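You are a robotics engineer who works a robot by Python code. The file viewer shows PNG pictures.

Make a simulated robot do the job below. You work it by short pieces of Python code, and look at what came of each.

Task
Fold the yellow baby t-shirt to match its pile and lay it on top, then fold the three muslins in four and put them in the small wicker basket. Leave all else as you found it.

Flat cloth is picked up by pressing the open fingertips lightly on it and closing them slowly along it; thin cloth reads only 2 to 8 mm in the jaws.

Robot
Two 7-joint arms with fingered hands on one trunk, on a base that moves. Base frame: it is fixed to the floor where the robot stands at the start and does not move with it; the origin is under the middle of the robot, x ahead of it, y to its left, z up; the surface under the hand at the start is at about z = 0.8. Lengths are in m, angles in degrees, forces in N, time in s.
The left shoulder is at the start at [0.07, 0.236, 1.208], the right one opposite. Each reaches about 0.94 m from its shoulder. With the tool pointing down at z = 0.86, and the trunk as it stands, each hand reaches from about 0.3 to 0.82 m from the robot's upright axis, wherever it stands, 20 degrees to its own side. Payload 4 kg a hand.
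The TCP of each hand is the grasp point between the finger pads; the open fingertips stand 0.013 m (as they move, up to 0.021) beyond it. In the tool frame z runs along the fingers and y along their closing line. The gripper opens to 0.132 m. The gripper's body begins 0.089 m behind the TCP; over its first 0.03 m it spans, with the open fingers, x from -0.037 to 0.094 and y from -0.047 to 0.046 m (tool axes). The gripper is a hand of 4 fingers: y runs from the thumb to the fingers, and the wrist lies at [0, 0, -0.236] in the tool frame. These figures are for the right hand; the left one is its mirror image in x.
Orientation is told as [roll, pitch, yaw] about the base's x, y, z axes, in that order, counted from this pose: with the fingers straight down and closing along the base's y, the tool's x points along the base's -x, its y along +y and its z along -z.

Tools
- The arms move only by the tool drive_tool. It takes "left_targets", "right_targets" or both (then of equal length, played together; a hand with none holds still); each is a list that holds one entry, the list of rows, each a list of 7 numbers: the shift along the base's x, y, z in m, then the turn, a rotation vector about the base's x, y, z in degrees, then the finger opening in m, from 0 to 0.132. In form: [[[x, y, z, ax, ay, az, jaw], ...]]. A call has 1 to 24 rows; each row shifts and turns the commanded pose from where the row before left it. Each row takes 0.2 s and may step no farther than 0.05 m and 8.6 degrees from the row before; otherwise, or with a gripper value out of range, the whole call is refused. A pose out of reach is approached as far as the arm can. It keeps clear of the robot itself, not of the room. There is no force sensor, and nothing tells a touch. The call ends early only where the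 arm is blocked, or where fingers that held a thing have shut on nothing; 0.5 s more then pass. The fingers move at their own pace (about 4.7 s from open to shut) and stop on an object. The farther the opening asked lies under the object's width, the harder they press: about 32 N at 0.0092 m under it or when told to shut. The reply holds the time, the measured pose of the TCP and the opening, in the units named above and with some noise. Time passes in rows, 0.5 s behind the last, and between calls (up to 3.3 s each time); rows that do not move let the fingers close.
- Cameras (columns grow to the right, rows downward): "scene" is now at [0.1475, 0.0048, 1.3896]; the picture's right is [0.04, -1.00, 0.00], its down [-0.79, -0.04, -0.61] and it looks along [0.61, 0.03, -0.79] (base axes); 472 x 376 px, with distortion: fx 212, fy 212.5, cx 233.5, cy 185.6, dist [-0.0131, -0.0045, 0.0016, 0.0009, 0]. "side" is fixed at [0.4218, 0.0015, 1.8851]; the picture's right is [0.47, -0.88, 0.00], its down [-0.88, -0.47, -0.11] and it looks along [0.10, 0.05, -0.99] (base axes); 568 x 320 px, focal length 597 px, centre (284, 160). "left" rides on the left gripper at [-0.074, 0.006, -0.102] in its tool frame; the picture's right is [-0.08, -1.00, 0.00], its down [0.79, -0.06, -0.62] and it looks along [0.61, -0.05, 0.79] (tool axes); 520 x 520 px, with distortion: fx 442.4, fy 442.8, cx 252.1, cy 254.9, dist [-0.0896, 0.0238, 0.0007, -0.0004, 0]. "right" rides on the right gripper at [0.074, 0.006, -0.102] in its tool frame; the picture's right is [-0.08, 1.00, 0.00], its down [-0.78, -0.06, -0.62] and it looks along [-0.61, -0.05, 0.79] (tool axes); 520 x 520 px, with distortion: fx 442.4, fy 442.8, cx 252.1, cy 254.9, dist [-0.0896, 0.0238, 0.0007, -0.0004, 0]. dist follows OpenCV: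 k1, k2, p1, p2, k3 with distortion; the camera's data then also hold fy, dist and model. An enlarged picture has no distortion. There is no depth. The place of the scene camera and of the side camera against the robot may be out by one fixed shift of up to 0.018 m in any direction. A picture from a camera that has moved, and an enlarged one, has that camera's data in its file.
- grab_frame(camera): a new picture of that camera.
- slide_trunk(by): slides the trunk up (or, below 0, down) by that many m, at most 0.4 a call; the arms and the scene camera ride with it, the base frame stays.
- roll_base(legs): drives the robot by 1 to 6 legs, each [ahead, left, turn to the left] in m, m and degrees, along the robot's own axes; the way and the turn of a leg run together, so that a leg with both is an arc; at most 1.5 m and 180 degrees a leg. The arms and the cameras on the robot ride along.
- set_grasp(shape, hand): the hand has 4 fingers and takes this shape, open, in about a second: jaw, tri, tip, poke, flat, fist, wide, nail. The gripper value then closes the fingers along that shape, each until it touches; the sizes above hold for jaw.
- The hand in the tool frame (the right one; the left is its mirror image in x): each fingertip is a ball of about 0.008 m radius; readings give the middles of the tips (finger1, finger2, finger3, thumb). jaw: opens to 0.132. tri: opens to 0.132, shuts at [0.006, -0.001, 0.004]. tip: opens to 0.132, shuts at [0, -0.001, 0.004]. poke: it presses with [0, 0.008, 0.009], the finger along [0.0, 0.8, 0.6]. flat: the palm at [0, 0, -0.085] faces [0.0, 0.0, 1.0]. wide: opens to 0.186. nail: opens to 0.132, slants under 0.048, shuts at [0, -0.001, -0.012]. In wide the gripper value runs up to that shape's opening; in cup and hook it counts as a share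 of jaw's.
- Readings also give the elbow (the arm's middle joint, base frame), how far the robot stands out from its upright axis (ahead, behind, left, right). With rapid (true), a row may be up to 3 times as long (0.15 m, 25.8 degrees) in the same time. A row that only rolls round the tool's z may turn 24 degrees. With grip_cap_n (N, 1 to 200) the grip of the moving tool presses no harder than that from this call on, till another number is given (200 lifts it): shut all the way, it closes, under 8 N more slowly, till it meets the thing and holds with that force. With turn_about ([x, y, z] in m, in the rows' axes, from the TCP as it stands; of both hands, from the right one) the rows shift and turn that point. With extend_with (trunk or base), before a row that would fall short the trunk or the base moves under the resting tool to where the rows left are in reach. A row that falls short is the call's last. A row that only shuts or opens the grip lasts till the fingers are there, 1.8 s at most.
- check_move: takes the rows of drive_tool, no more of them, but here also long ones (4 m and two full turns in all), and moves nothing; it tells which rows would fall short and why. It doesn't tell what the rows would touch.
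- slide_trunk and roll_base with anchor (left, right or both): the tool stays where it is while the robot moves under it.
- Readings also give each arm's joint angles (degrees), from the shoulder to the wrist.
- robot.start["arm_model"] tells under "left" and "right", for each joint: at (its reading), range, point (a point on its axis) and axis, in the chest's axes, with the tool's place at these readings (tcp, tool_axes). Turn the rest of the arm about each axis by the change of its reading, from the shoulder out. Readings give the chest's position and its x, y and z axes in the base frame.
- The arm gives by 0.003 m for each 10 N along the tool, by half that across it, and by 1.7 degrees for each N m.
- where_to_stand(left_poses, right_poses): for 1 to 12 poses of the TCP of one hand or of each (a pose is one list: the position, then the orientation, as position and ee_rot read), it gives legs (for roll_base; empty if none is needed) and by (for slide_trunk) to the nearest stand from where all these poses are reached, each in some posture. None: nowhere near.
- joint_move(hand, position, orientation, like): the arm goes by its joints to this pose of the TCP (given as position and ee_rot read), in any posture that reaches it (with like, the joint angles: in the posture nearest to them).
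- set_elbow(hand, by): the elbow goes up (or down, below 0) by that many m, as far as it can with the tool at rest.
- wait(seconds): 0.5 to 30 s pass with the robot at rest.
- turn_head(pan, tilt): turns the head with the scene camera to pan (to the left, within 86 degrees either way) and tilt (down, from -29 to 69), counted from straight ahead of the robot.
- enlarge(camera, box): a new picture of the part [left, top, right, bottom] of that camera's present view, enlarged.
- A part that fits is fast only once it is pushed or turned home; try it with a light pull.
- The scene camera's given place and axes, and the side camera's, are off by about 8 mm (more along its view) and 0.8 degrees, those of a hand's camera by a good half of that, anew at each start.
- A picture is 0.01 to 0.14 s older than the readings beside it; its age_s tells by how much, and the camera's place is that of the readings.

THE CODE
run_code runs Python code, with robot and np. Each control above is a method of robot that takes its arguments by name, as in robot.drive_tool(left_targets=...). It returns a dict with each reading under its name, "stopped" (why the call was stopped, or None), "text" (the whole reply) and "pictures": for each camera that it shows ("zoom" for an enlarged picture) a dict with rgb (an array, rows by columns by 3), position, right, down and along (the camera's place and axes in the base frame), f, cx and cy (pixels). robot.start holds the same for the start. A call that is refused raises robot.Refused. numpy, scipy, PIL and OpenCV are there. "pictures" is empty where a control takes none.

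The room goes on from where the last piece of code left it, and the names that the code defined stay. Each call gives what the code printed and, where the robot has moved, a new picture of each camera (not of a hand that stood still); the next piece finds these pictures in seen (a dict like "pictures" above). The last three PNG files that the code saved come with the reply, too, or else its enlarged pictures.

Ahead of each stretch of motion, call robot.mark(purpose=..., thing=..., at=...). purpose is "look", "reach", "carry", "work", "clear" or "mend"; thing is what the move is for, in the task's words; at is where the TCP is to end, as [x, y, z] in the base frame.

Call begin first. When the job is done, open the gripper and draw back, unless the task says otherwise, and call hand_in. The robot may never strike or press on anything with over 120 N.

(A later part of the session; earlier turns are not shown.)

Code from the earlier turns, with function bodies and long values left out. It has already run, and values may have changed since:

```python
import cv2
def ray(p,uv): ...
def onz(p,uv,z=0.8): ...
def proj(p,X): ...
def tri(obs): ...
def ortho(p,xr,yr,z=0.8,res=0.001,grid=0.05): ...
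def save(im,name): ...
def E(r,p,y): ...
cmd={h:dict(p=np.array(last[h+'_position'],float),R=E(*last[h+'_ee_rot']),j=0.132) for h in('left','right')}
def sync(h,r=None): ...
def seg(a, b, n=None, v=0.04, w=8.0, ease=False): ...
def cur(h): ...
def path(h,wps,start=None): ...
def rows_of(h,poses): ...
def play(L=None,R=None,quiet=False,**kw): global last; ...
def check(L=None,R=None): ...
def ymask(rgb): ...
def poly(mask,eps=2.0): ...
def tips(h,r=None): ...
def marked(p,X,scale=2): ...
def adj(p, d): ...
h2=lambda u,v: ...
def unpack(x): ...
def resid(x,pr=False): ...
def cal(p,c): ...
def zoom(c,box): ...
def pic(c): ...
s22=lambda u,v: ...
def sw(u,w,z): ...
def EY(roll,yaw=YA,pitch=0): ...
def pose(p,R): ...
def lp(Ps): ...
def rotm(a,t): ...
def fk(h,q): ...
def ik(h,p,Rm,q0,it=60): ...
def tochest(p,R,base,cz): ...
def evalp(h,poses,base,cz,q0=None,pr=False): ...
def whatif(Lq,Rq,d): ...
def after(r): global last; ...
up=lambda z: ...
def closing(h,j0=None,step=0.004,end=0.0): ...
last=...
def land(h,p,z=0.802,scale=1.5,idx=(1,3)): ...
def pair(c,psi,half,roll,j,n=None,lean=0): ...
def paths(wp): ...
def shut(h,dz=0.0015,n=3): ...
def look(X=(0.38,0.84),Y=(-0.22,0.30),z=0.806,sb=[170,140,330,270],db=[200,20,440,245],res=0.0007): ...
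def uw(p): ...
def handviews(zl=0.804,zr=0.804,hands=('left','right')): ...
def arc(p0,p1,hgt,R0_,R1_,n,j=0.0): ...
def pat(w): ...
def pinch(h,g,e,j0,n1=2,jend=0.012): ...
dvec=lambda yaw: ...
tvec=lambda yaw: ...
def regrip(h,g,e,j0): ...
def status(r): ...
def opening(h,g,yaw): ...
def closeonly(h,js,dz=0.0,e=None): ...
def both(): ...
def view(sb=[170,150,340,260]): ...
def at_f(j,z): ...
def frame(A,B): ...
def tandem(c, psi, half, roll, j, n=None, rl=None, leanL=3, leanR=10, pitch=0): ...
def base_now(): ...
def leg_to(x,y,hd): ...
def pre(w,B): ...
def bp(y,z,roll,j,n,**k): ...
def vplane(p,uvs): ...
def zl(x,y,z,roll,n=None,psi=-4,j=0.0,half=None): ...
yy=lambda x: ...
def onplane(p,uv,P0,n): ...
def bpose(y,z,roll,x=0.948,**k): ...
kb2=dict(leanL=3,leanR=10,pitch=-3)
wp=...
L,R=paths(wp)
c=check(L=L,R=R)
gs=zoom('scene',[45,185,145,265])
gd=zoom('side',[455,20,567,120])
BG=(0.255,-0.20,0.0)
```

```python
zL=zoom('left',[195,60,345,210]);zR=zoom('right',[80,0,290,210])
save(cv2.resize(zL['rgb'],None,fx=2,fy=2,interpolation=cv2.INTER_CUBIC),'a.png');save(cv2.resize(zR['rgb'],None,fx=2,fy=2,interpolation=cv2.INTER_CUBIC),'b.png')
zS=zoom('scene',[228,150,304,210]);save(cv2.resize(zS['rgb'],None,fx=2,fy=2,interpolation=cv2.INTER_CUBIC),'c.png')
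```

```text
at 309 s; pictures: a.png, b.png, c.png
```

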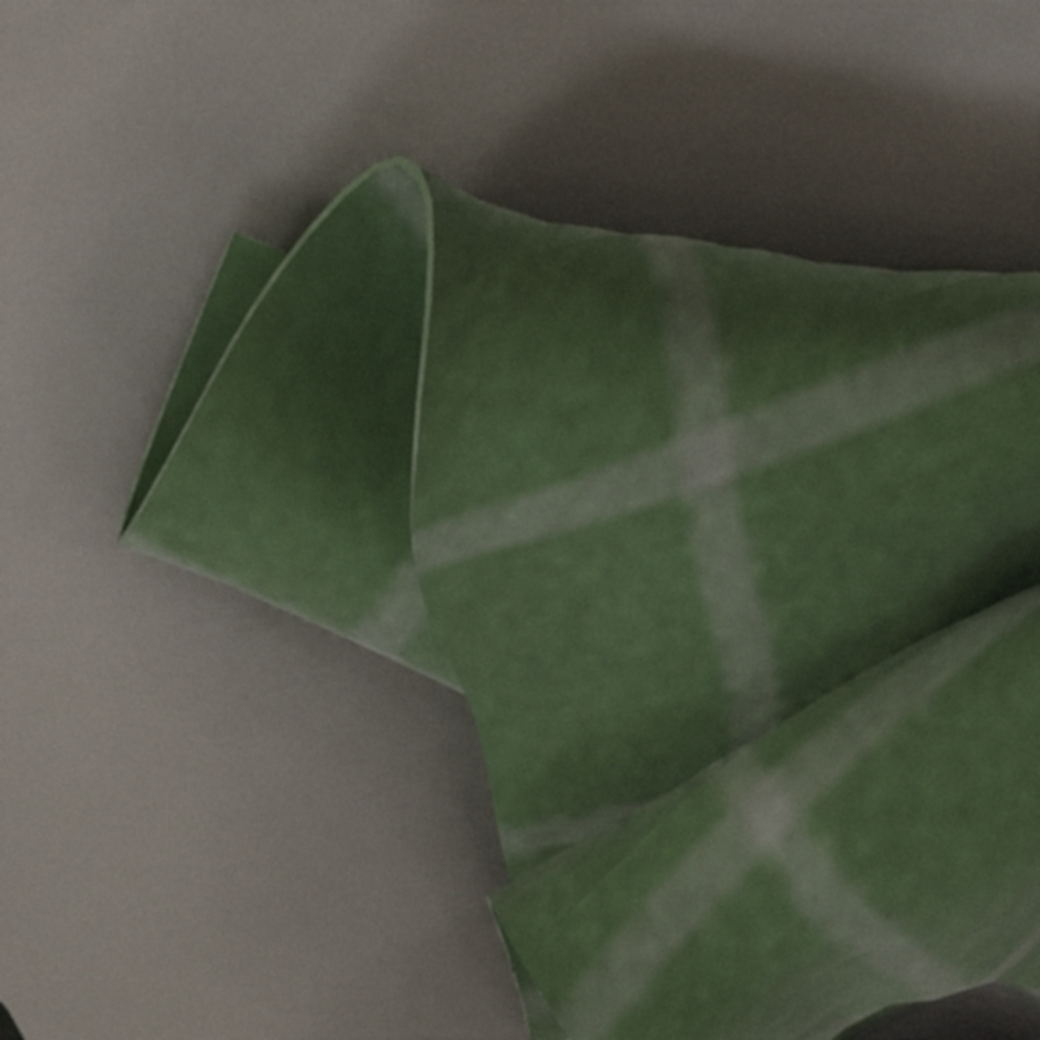

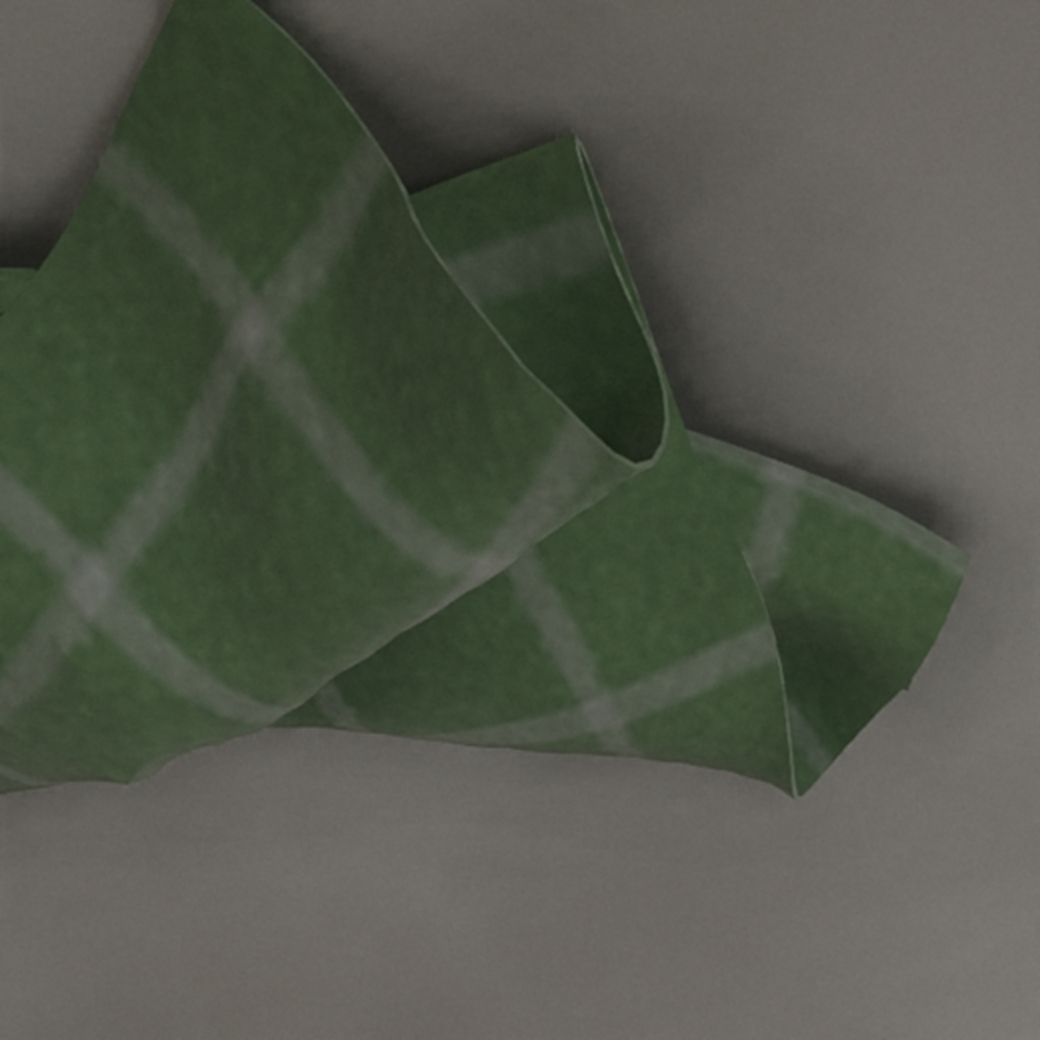

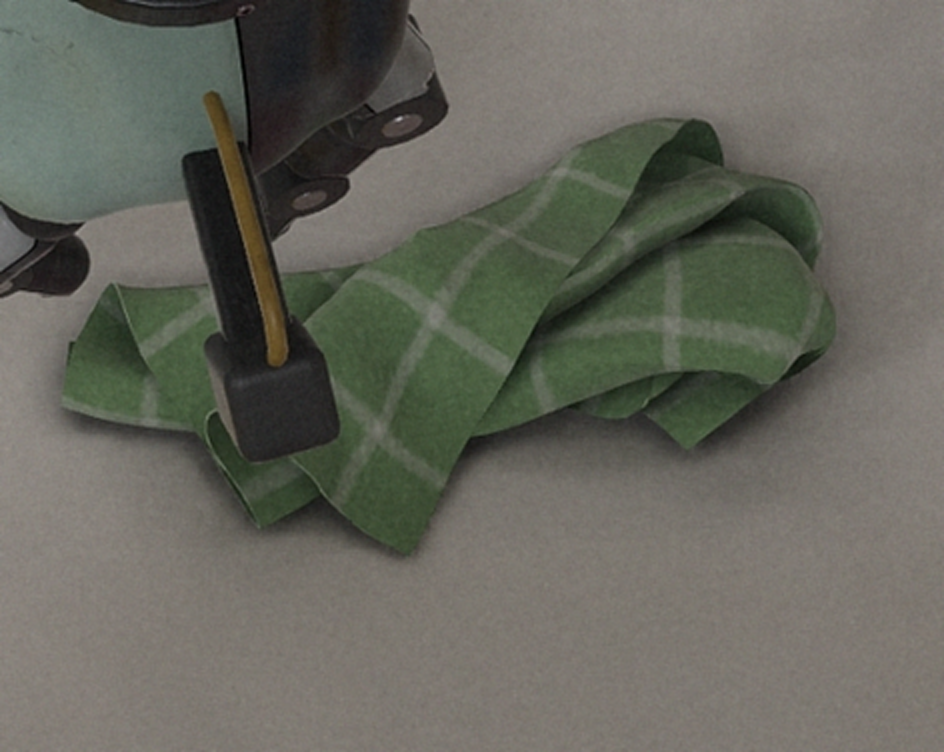

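```python
yA=64;dA=dvec(yA)
th=np.array([0.822,-0.256,0])
g=th-0.028*dA
robot.mark(purpose='reach',thing='green muslin',at=list((g+up(0.84)).round(3)))
cmd['left']['j']=0.03;cmd['right']['j']=0.03
R=path('right',[(g+up(0.89),EY(1,54,-4),0.036,5),(g+up(0.842),EY(3,yA),0.036,3)])
L=path('left',[([0.86,-0.085,0.95],EY(-3,15,0),0.04,5)])
c=check(L=L,R=R)
if 'every row' in c['text']:
    r=play(L=L,R=R)
    S=handviews(0.804,0.804)
```

```text
every row is in reach
left fingertips at the last pose, as now bent (base frame): [[0.857, 0.019, 0.956], [0.855, -0.064, 0.944], [0.812, 0.007, 0.956], [0.867, -0.111, 0.948]]
right fingertips at the last pose, as now bent (base frame): [[0.697, -0.221, 0.859], [0.777, -0.235, 0.837], [0.717, -0.18, 0.859], [0.819, -0.255, 0.837]]
left pos [0.8601, -0.0856, 0.95] rot [-3.2, 0.0, 15.1] w 0.0405 err [ 0.0001 -0.0006  0.    ] tip bottoms [0.9475 0.9347 0.9481 0.9385]
right pos [0.7979, -0.245, 0.842] rot [3.0, 0.0, 64.0] w 0.035 err [ 0.0011 -0.0013  0.    ] tip bottoms [0.8514 0.8292 0.8514 0.8261]
t 311.6 stopped None base [0.2551, -0.1927, 0.1] chest [0.2586, -0.1929, 1.2084]
at 312 s; pictures: scene, right, left, side, c.png
```

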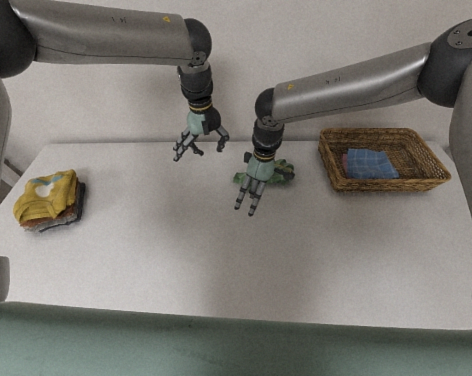

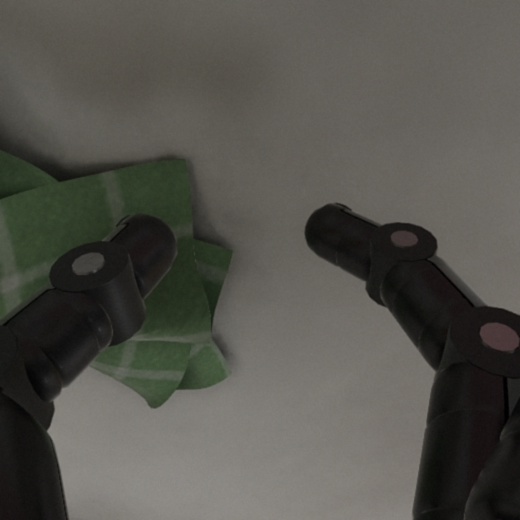

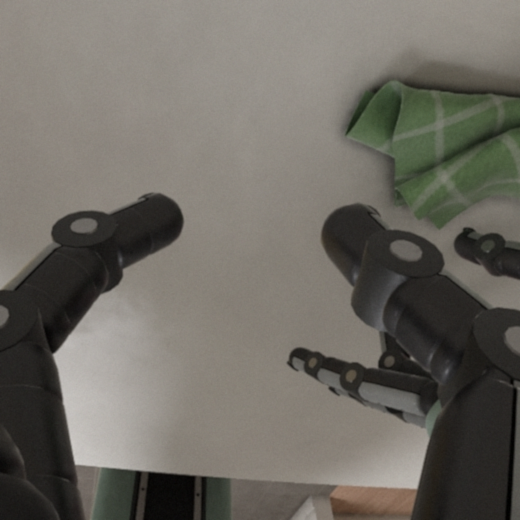

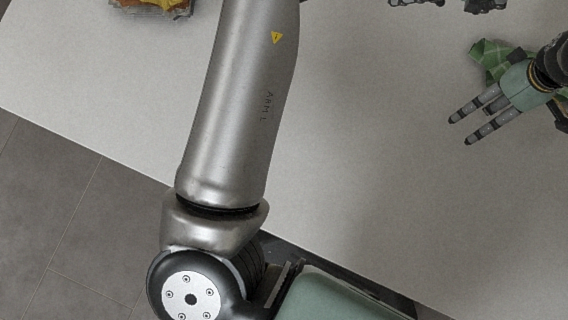

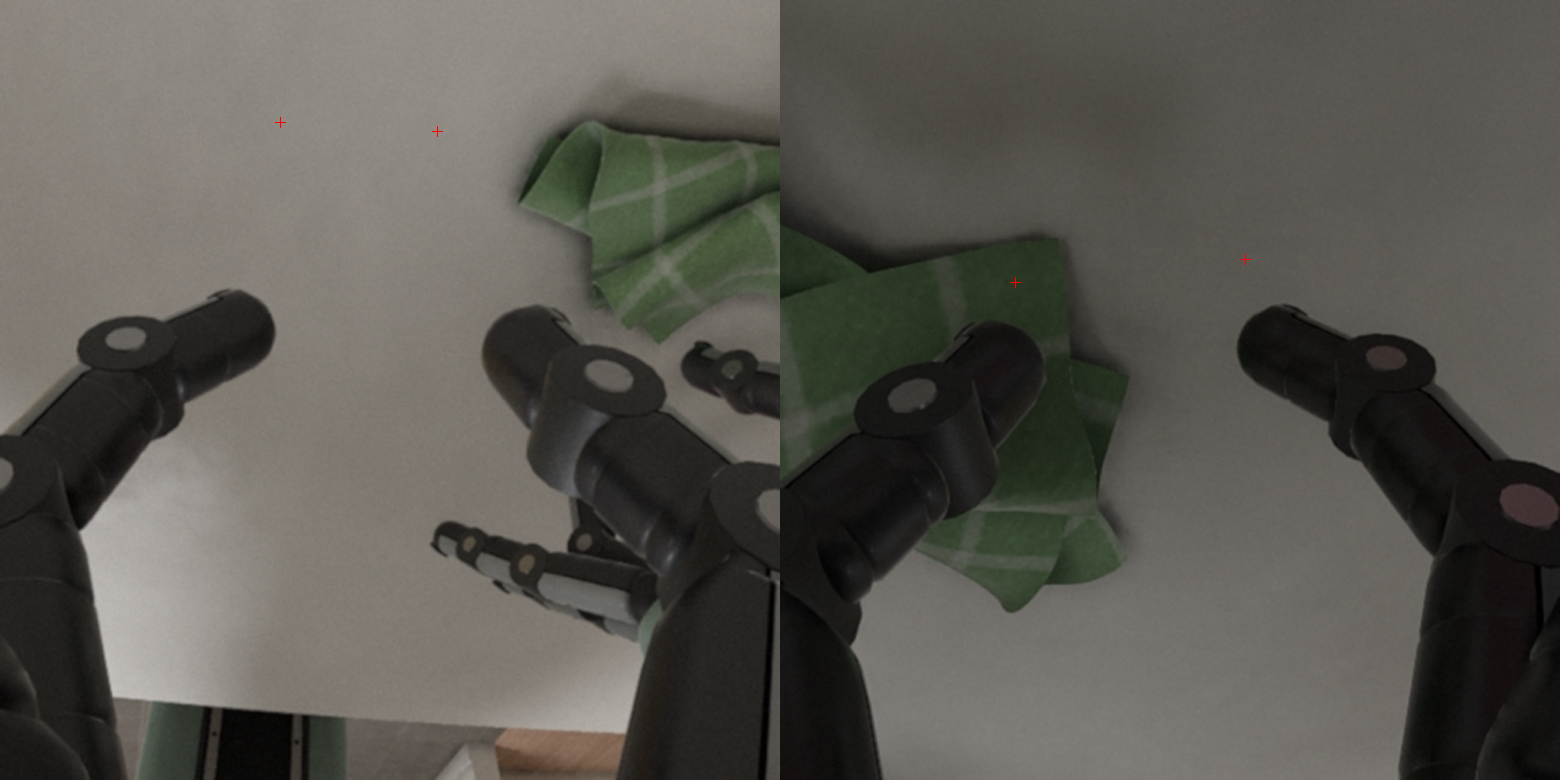

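```python
g=cur('right')[0];g[2]=0;g=g+np.array([-0.001,0.001,0])
dd=np.array([-0.027,-0.027,0])
robot.mark(purpose='work',thing='green muslin',at=list((g+dd+up(0.813)).round(3)))
e=EY(3,yA)
R=path('right',[(g+up(0.820),e,0.036,2),(g+up(0.813),e,0.036,1),(g+dd+up(0.813),e,0.036,5),(g+dd+up(0.822),e,0.036,1),(g+dd+0.02*dA+up(0.842),EY(0,yA),0.04,2)])
r=play(R=R)
S=handviews(0.804,0.804)
```

```text
left pos [0.8608, -0.0863, 0.9496] rot [-3.2, 0.0, 15.0] w 0.0405 err [ 0.0008 -0.0013 -0.0004] tip bottoms [0.9471 0.9343 0.9477 0.9381]
right pos [0.7874, -0.2794, 0.8414] rot [0.3, 0.0, 64.0] w 0.0388 err [ 0.0006 -0.0009 -0.0006] tip bottoms [0.846  0.8267 0.846  0.8272]
t 314.2 stopped None base [0.2551, -0.1927, 0.1] chest [0.2586, -0.1931, 1.2107]
at 314 s; pictures: scene, right, side, c.png
```

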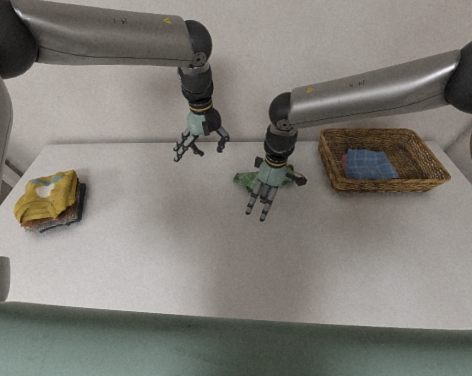

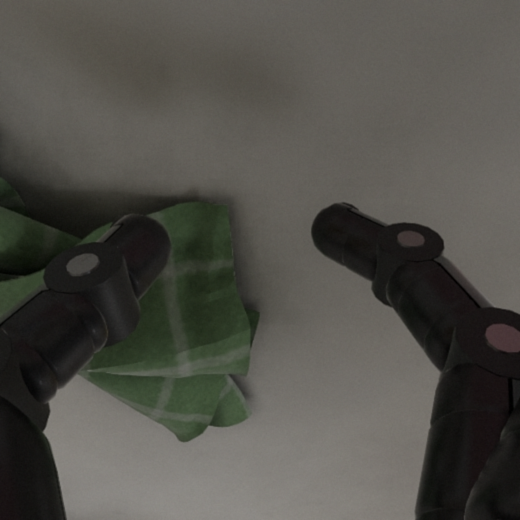

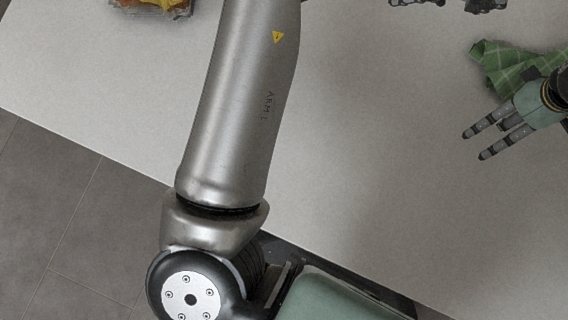

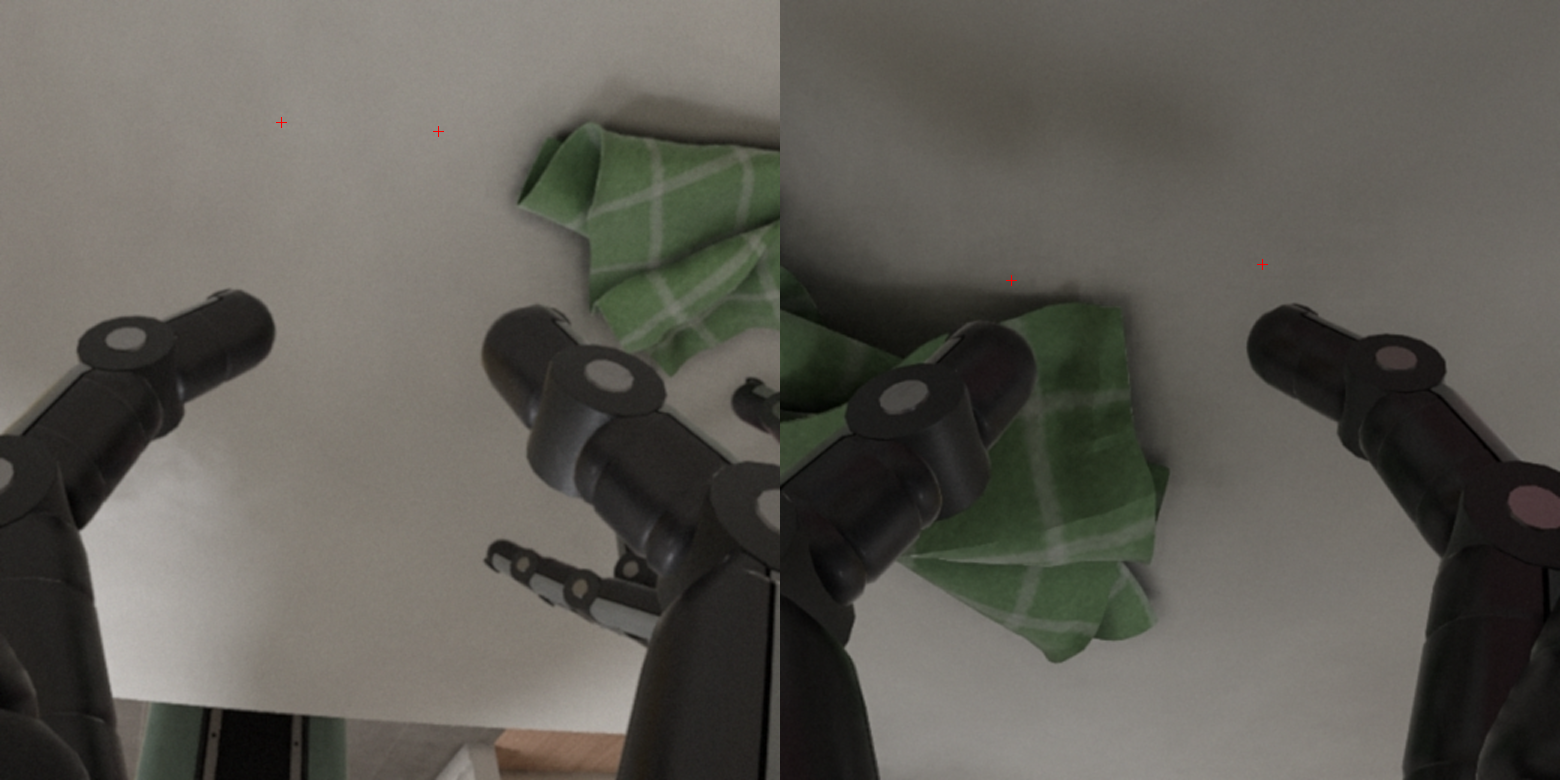

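```python
zR=zoom('right',[20,150,320,450]);zL=zoom('left',[340,70,520,270]);zD=zoom('side',[460,30,567,110])
save(cv2.resize(zR['rgb'],None,fx=2,fy=2,interpolation=cv2.INTER_CUBIC),'a.png');save(cv2.resize(zL['rgb'],None,fx=2,fy=2,interpolation=cv2.INTER_CUBIC),'b.png')
save(np.hstack([ortho(p,(0.76,0.92),(-0.34,-0.14),z=0.806,res=0.0004,grid=0.02) for p in(zD,S['right'])]),'c.png')
print(onz(S['right'],(229,206),0.803),onz(S['left'],(447,250),0.803),tri([(S['right'],(229,206)),(S['left'],(447,250))]))
```

```text
[ 0.7967 -0.2721  0.803 ] [ 0.7976 -0.2695  0.803 ] (array([ 0.797 , -0.2711,  0.8014]), [0.0003000210622652503, 0.00030002106226508787])
at 314 s; pictures: a.png, b.png, c.png
```

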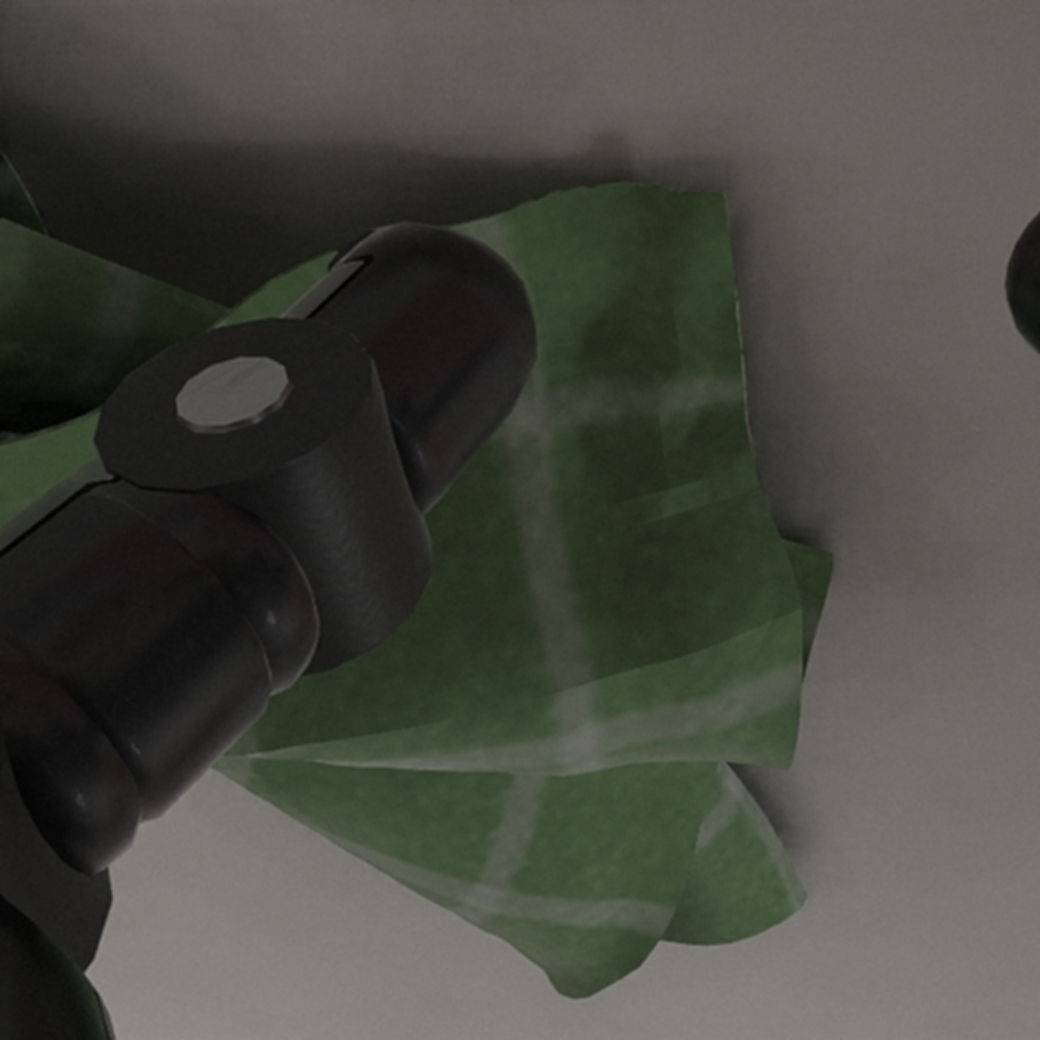

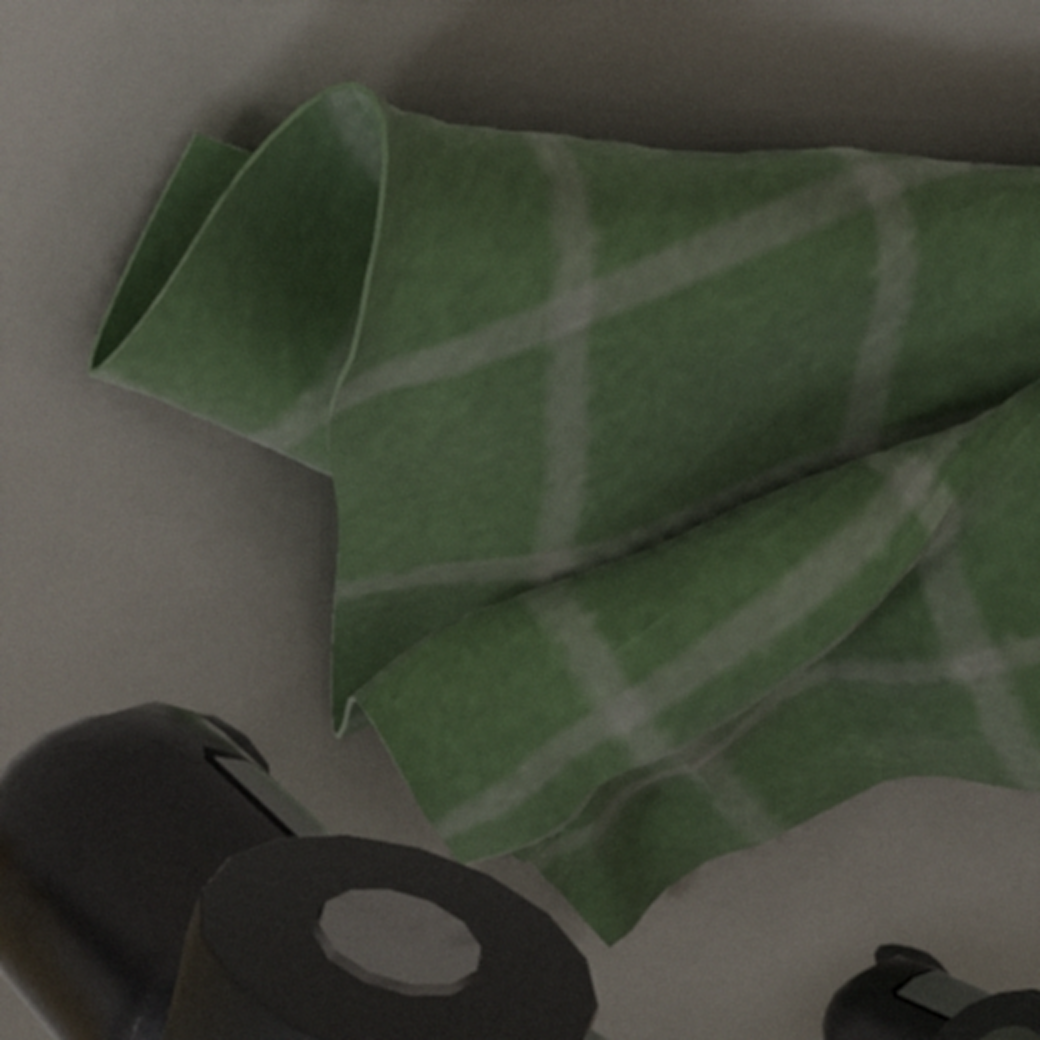

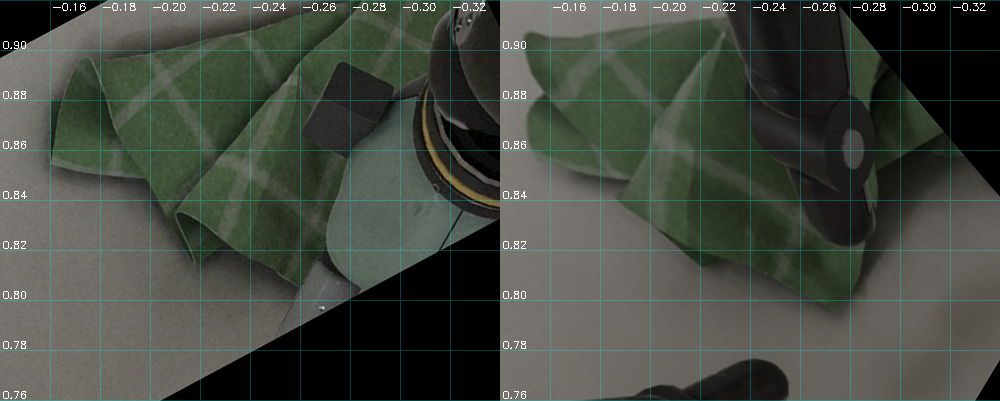

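```python
for nm,(ua,ub) in dict(A=((724,194),(611,945)),s1=((497,216),(775,833)),x1=((530,415),(690,765)),e1=((744,392),(540,868))).items():
    X,e=tri([(zR,h2(*ua)),(zL,h2(*ub))]);print(nm,X.round(4),np.round(e,4))
```

```text
A [ 0.7967 -0.2718  0.8019] [0.0009 0.0009]
s1 [ 0.8204 -0.2825  0.8016] [0.0004 0.0004]
x1 [ 0.8299 -0.2599  0.8071] [0.002 0.002]
e1 [ 0.8077 -0.2498  0.8063] [0.0009 0.0009]
at 314 s; pictures: none, as the robot has not moved
```

```python
yA=66;dA=dvec(yA)
gA=np.array([0.8295,-0.2665,0.8105]);eA=EY(-1.8,yA)
robot.mark(purpose='reach',thing='green muslin',at=list(gA.round(3)))
R=path('right',[(gA+up(0.032)-0.003*dA,eA,0.030,2),(gA+up(0.006),eA,0.030,2),(gA,eA,0.030,2)])+[(gA,eA,j) for j in(0.026,0.022,0.018,0.014)]
r=play(R=R)
S=both()
```

```text
left pos [0.8608, -0.0862, 0.9496] rot [-3.2, 0.0, 15.1] w 0.0405 err [ 0.0008 -0.0012 -0.0004] tip bottoms [0.9471 0.9343 0.9477 0.9381]
right pos [0.8309, -0.2675, 0.811] rot [-1.6, 0.0, 65.8] w 0.0112 err [ 0.0014 -0.001   0.0005] tip bottoms [0.7988 0.8004 0.8005 0.7993]
t 316.9 stopped None base [0.2551, -0.1927, 0.1] chest [0.2587, -0.193, 1.2104]
at 317 s; pictures: scene, right, side, c.png
```

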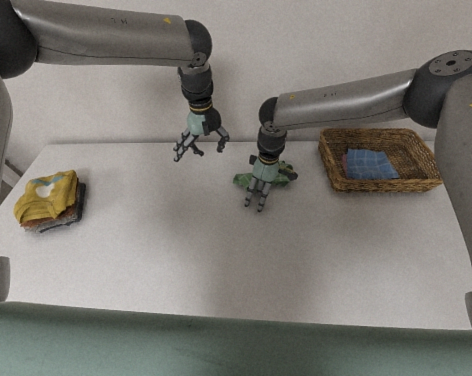

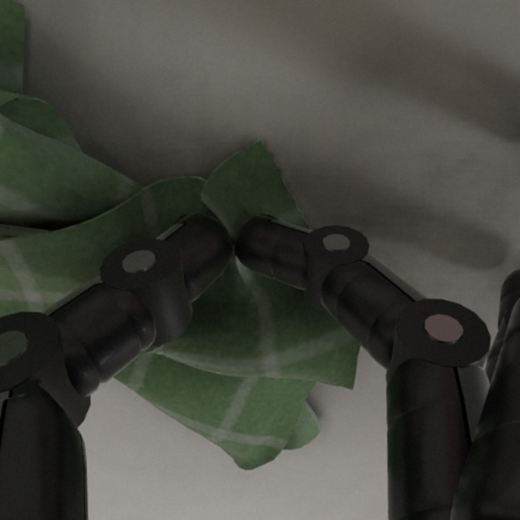

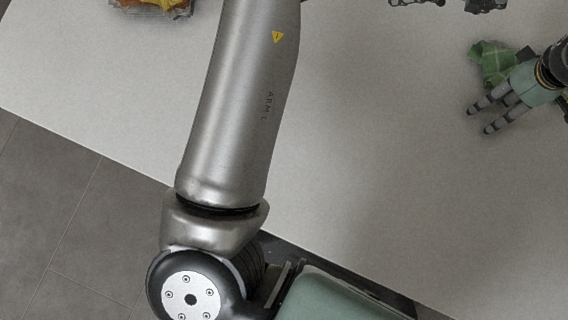

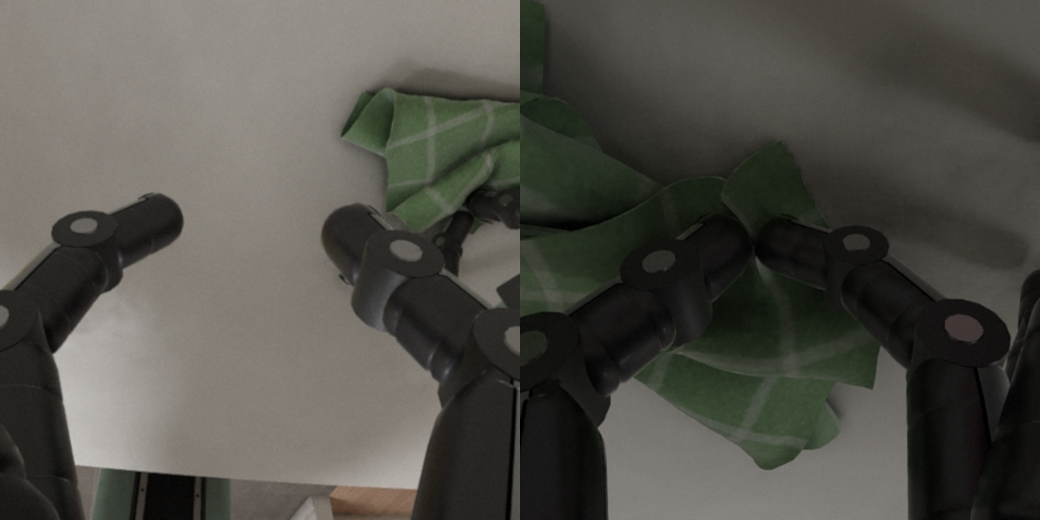

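```python
zR=zoom('right',[150,120,340,310]);zL=zoom('left',[380,130,520,270])
save(cv2.resize(zR['rgb'],None,fx=2,fy=2,interpolation=cv2.INTER_CUBIC),'a.png')
im=np.clip(255*(zR['rgb']/255.)**0.6,0,255).astype(np.uint8);save(cv2.resize(im,None,fx=2,fy=2,interpolation=cv2.INTER_CUBIC),'a.png')
save(cv2.resize(zL['rgb'],None,fx=2,fy=2,interpolation=cv2.INTER_CUBIC),'b.png')
print(last['right_fingertips'])
```

```text
[[0.0232, 0.0847, 0.0018], [0.0, 0.0058, 0.0024], [-0.0232, 0.0866, 0.0001], [0.0004, -0.0117, 0.002]]
at 317 s; pictures: a.png, b.png
```

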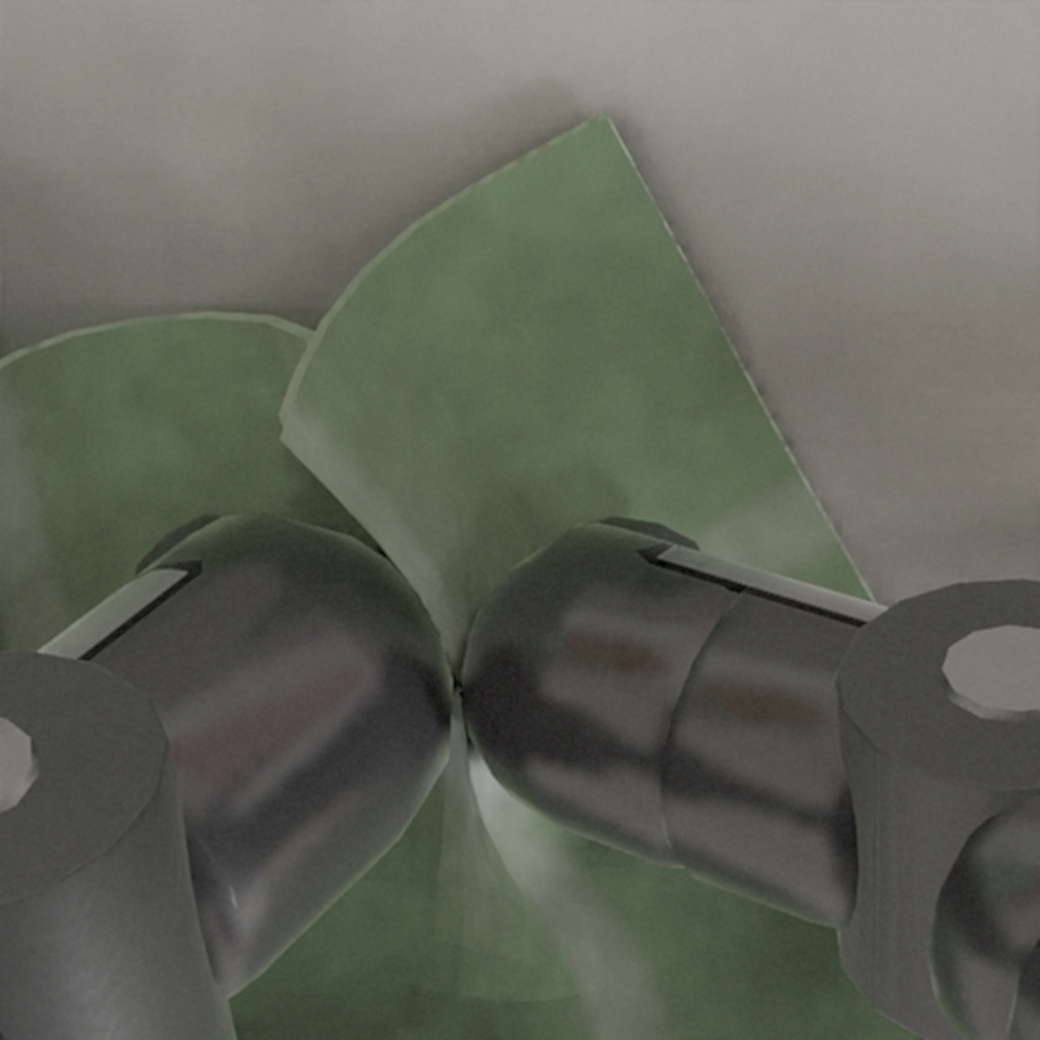

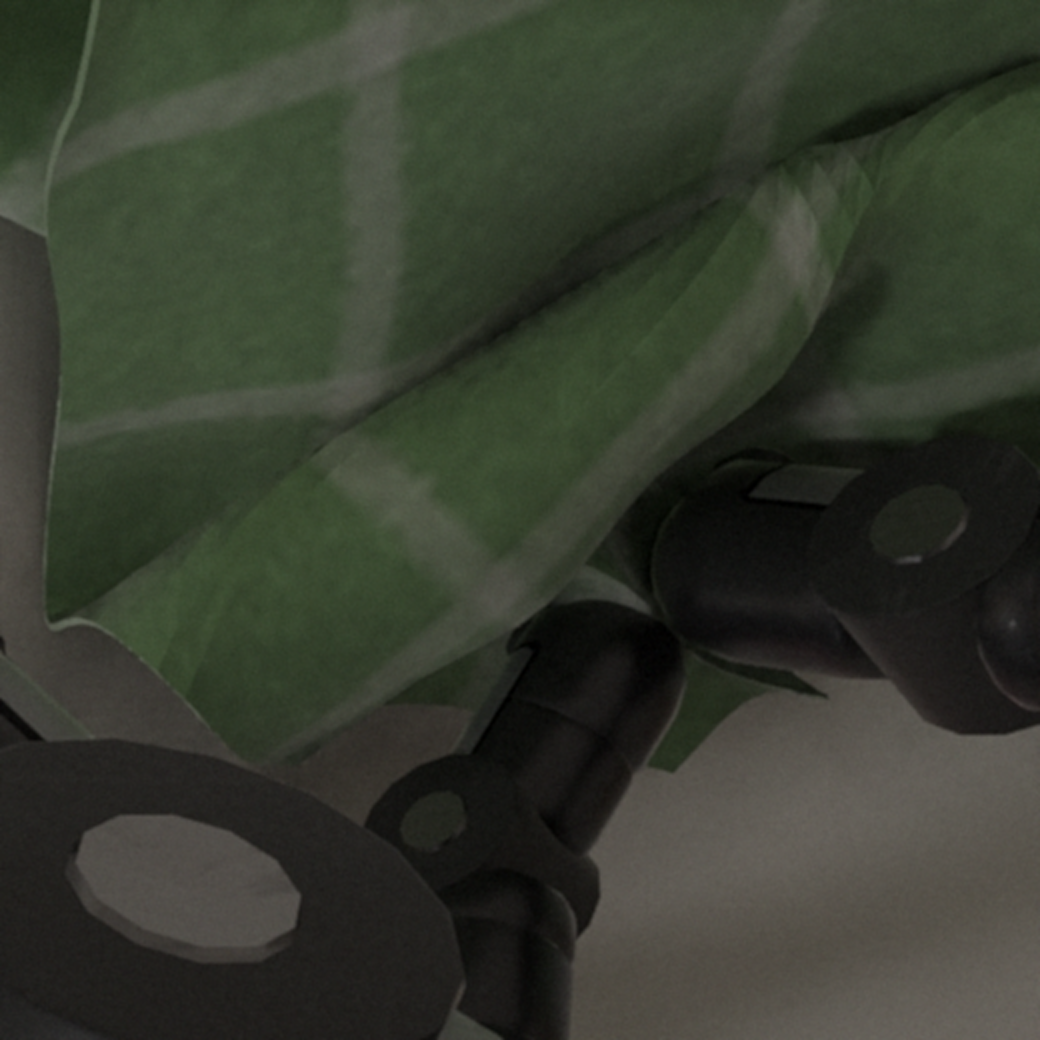

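```python
robot.mark(purpose='work',thing='green muslin',at=[0.80,-0.275,0.855])
s=[(gA+up(0.0005),eA,0.0)]*2
R=s+path('right',[(gA+up(0.012),eA,0.0,2),([0.80,-0.275,0.855],EY(-2,62),0.0,3)],start=s[-1])
r=play(R=R)
S=both()
zR=zoom('right',[150,120,340,310])
im=np.clip(255*(zR['rgb']/255.)**0.6,0,255).astype(np.uint8);save(cv2.resize(im,None,fx=2,fy=2,interpolation=cv2.INTER_CUBIC),'a.png')
```

```text
left pos [0.8607, -0.0864, 0.9496] rot [-3.2, 0.0, 15.1] w 0.0405 err [ 0.0007 -0.0014 -0.0004] tip bottoms [0.9471 0.9343 0.9477 0.9381]
right pos [0.8013, -0.2758, 0.8549] rot [-1.8, -0.2, 62.2] w 0.0082 err [ 0.0013 -0.0008 -0.0001] tip bottoms [0.8418 0.8436 0.841  0.844 ]
t 318.8 stopped None base [0.2551, -0.1927, 0.1] chest [0.2585, -0.1933, 1.2104]
at 319 s; pictures: scene, right, side, c.png, a.png
```

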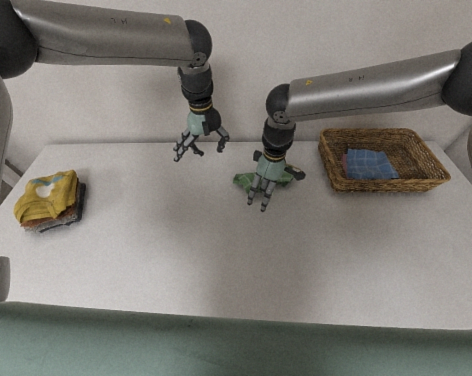

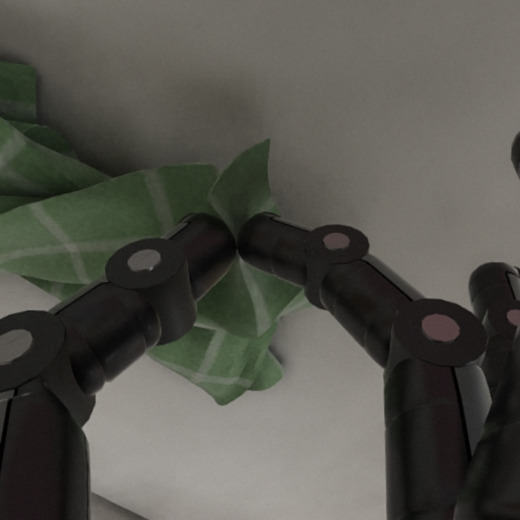

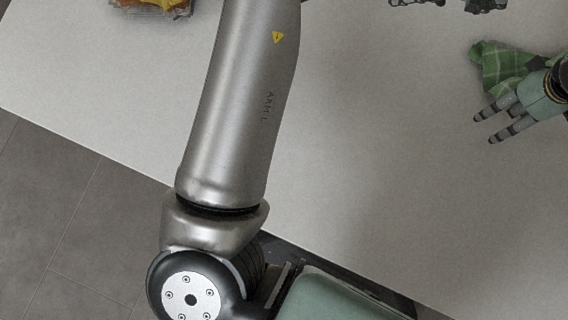

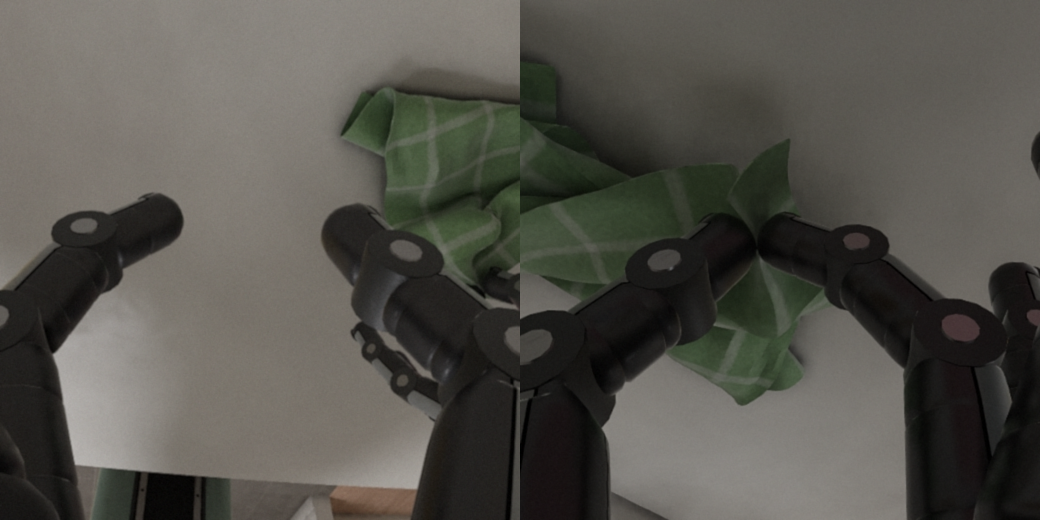

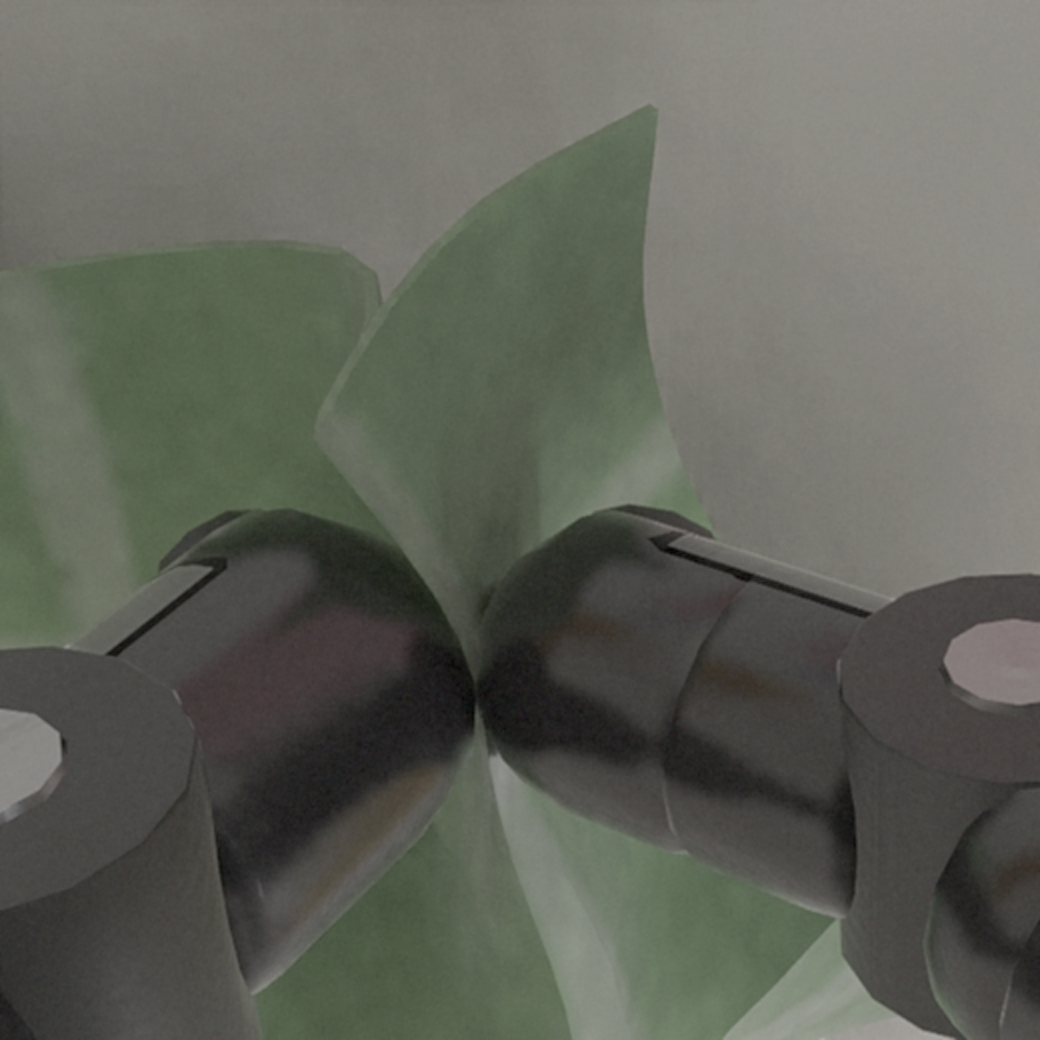

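```python
robot.mark(purpose='work',thing='green muslin',at=[0.705,-0.235,0.97])
R=path('right',[([0.755,-0.26,0.925],EY(-2,46),0.0,4),([0.705,-0.235,0.97],EY(-2,30),0.0,4)])
c=check(R=R)
if 'every row' in c['text']:
    r=play(R=R)
    S=both();a=view([200,120,320,230])
```

```text
every row is in reach
right fingertips at the last pose, as now bent (base frame): [[0.647, -0.179, 0.964], [0.703, -0.23, 0.967], [0.687, -0.157, 0.963], [0.712, -0.246, 0.968]]
left pos [0.8608, -0.0861, 0.9494] rot [-3.2, 0.0, 15.0] w 0.0405 err [ 0.0008 -0.0011 -0.0006] tip bottoms [0.9469 0.9341 0.9475 0.9379]
right pos [0.7063, -0.2362, 0.9698] rot [-1.9, 0.2, 29.9] w 0.0078 err [ 0.0013 -0.0012 -0.0002] tip bottoms [0.9553 0.9585 0.9556 0.959 ]
t 320.9 stopped None base [0.2551, -0.1927, 0.1] chest [0.2583, -0.1928, 1.2102]
at 321 s; pictures: scene, right, side, c.png, a.png
```

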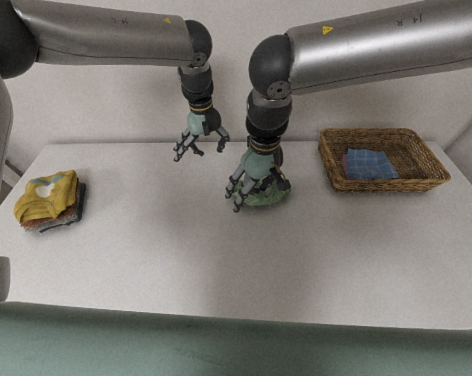

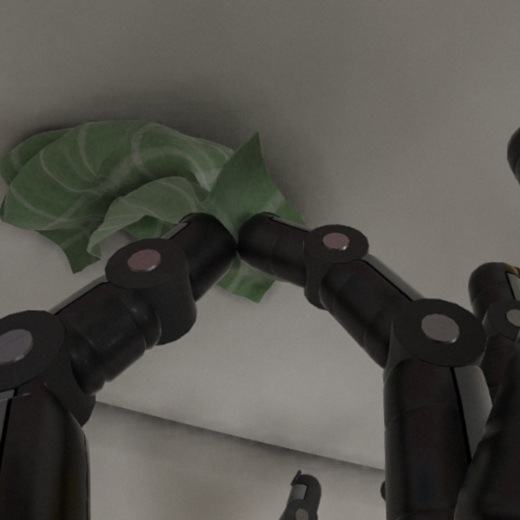

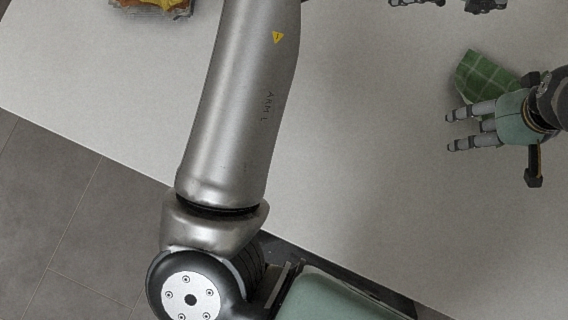

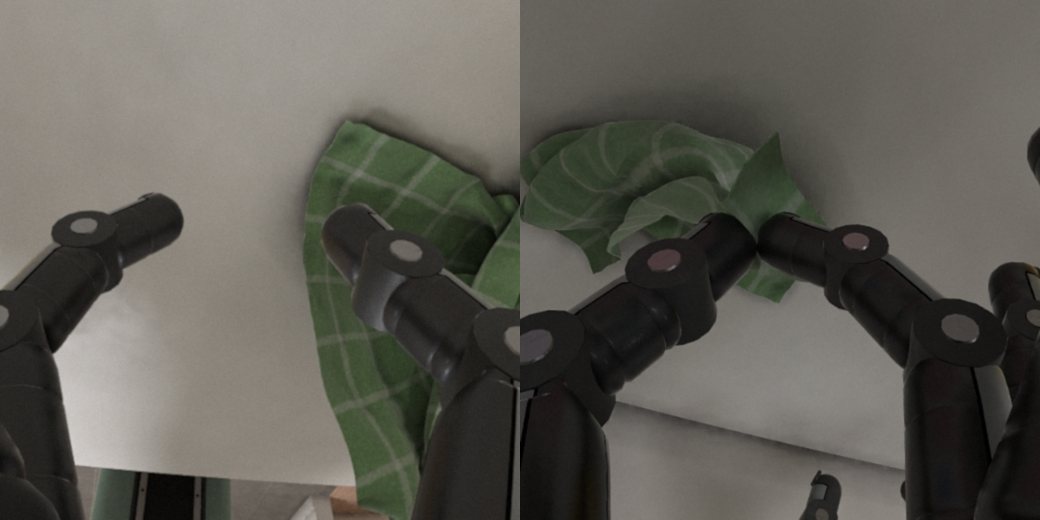

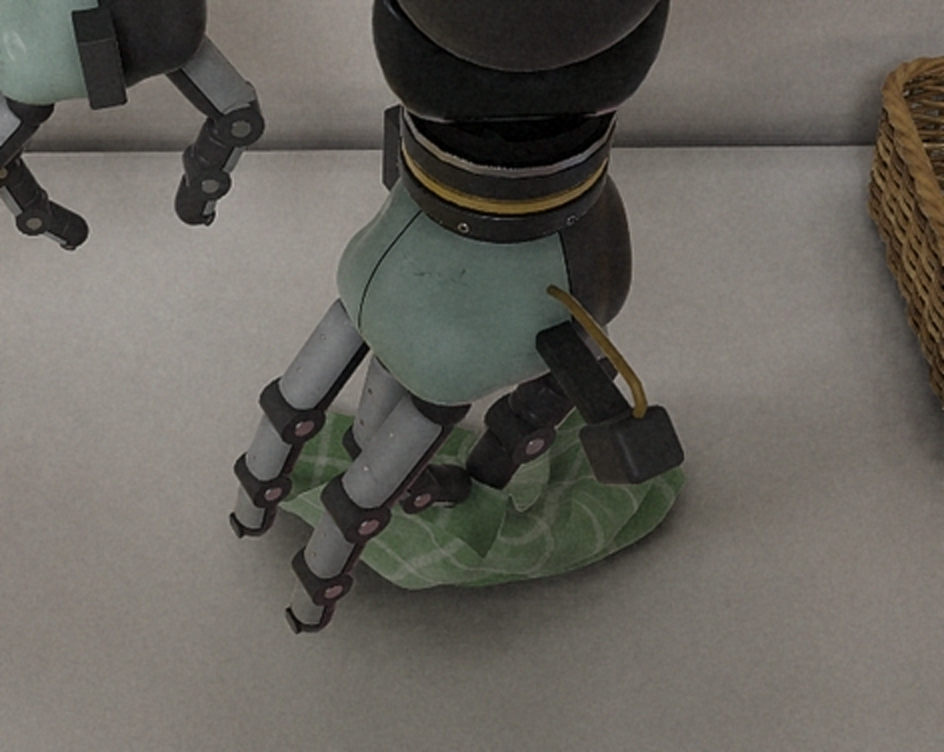

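```python
zL=zoom('left',[290,90,520,320]);zD=zoom('side',[435,35,555,125])
save(cv2.resize(zL['rgb'],None,fx=2,fy=2,interpolation=cv2.INTER_CUBIC),'a.png');save(cv2.resize(zD['rgb'],None,fx=2,fy=2,interpolation=cv2.INTER_CUBIC),'b.png')
save(np.hstack([ortho(p,(0.74,0.92),(-0.32,-0.10),z=0.804,res=0.0004,grid=0.02) for p in(zD,S['left'])]),'c.png')
```

```text
at 321 s; pictures: a.png, b.png, c.png
```

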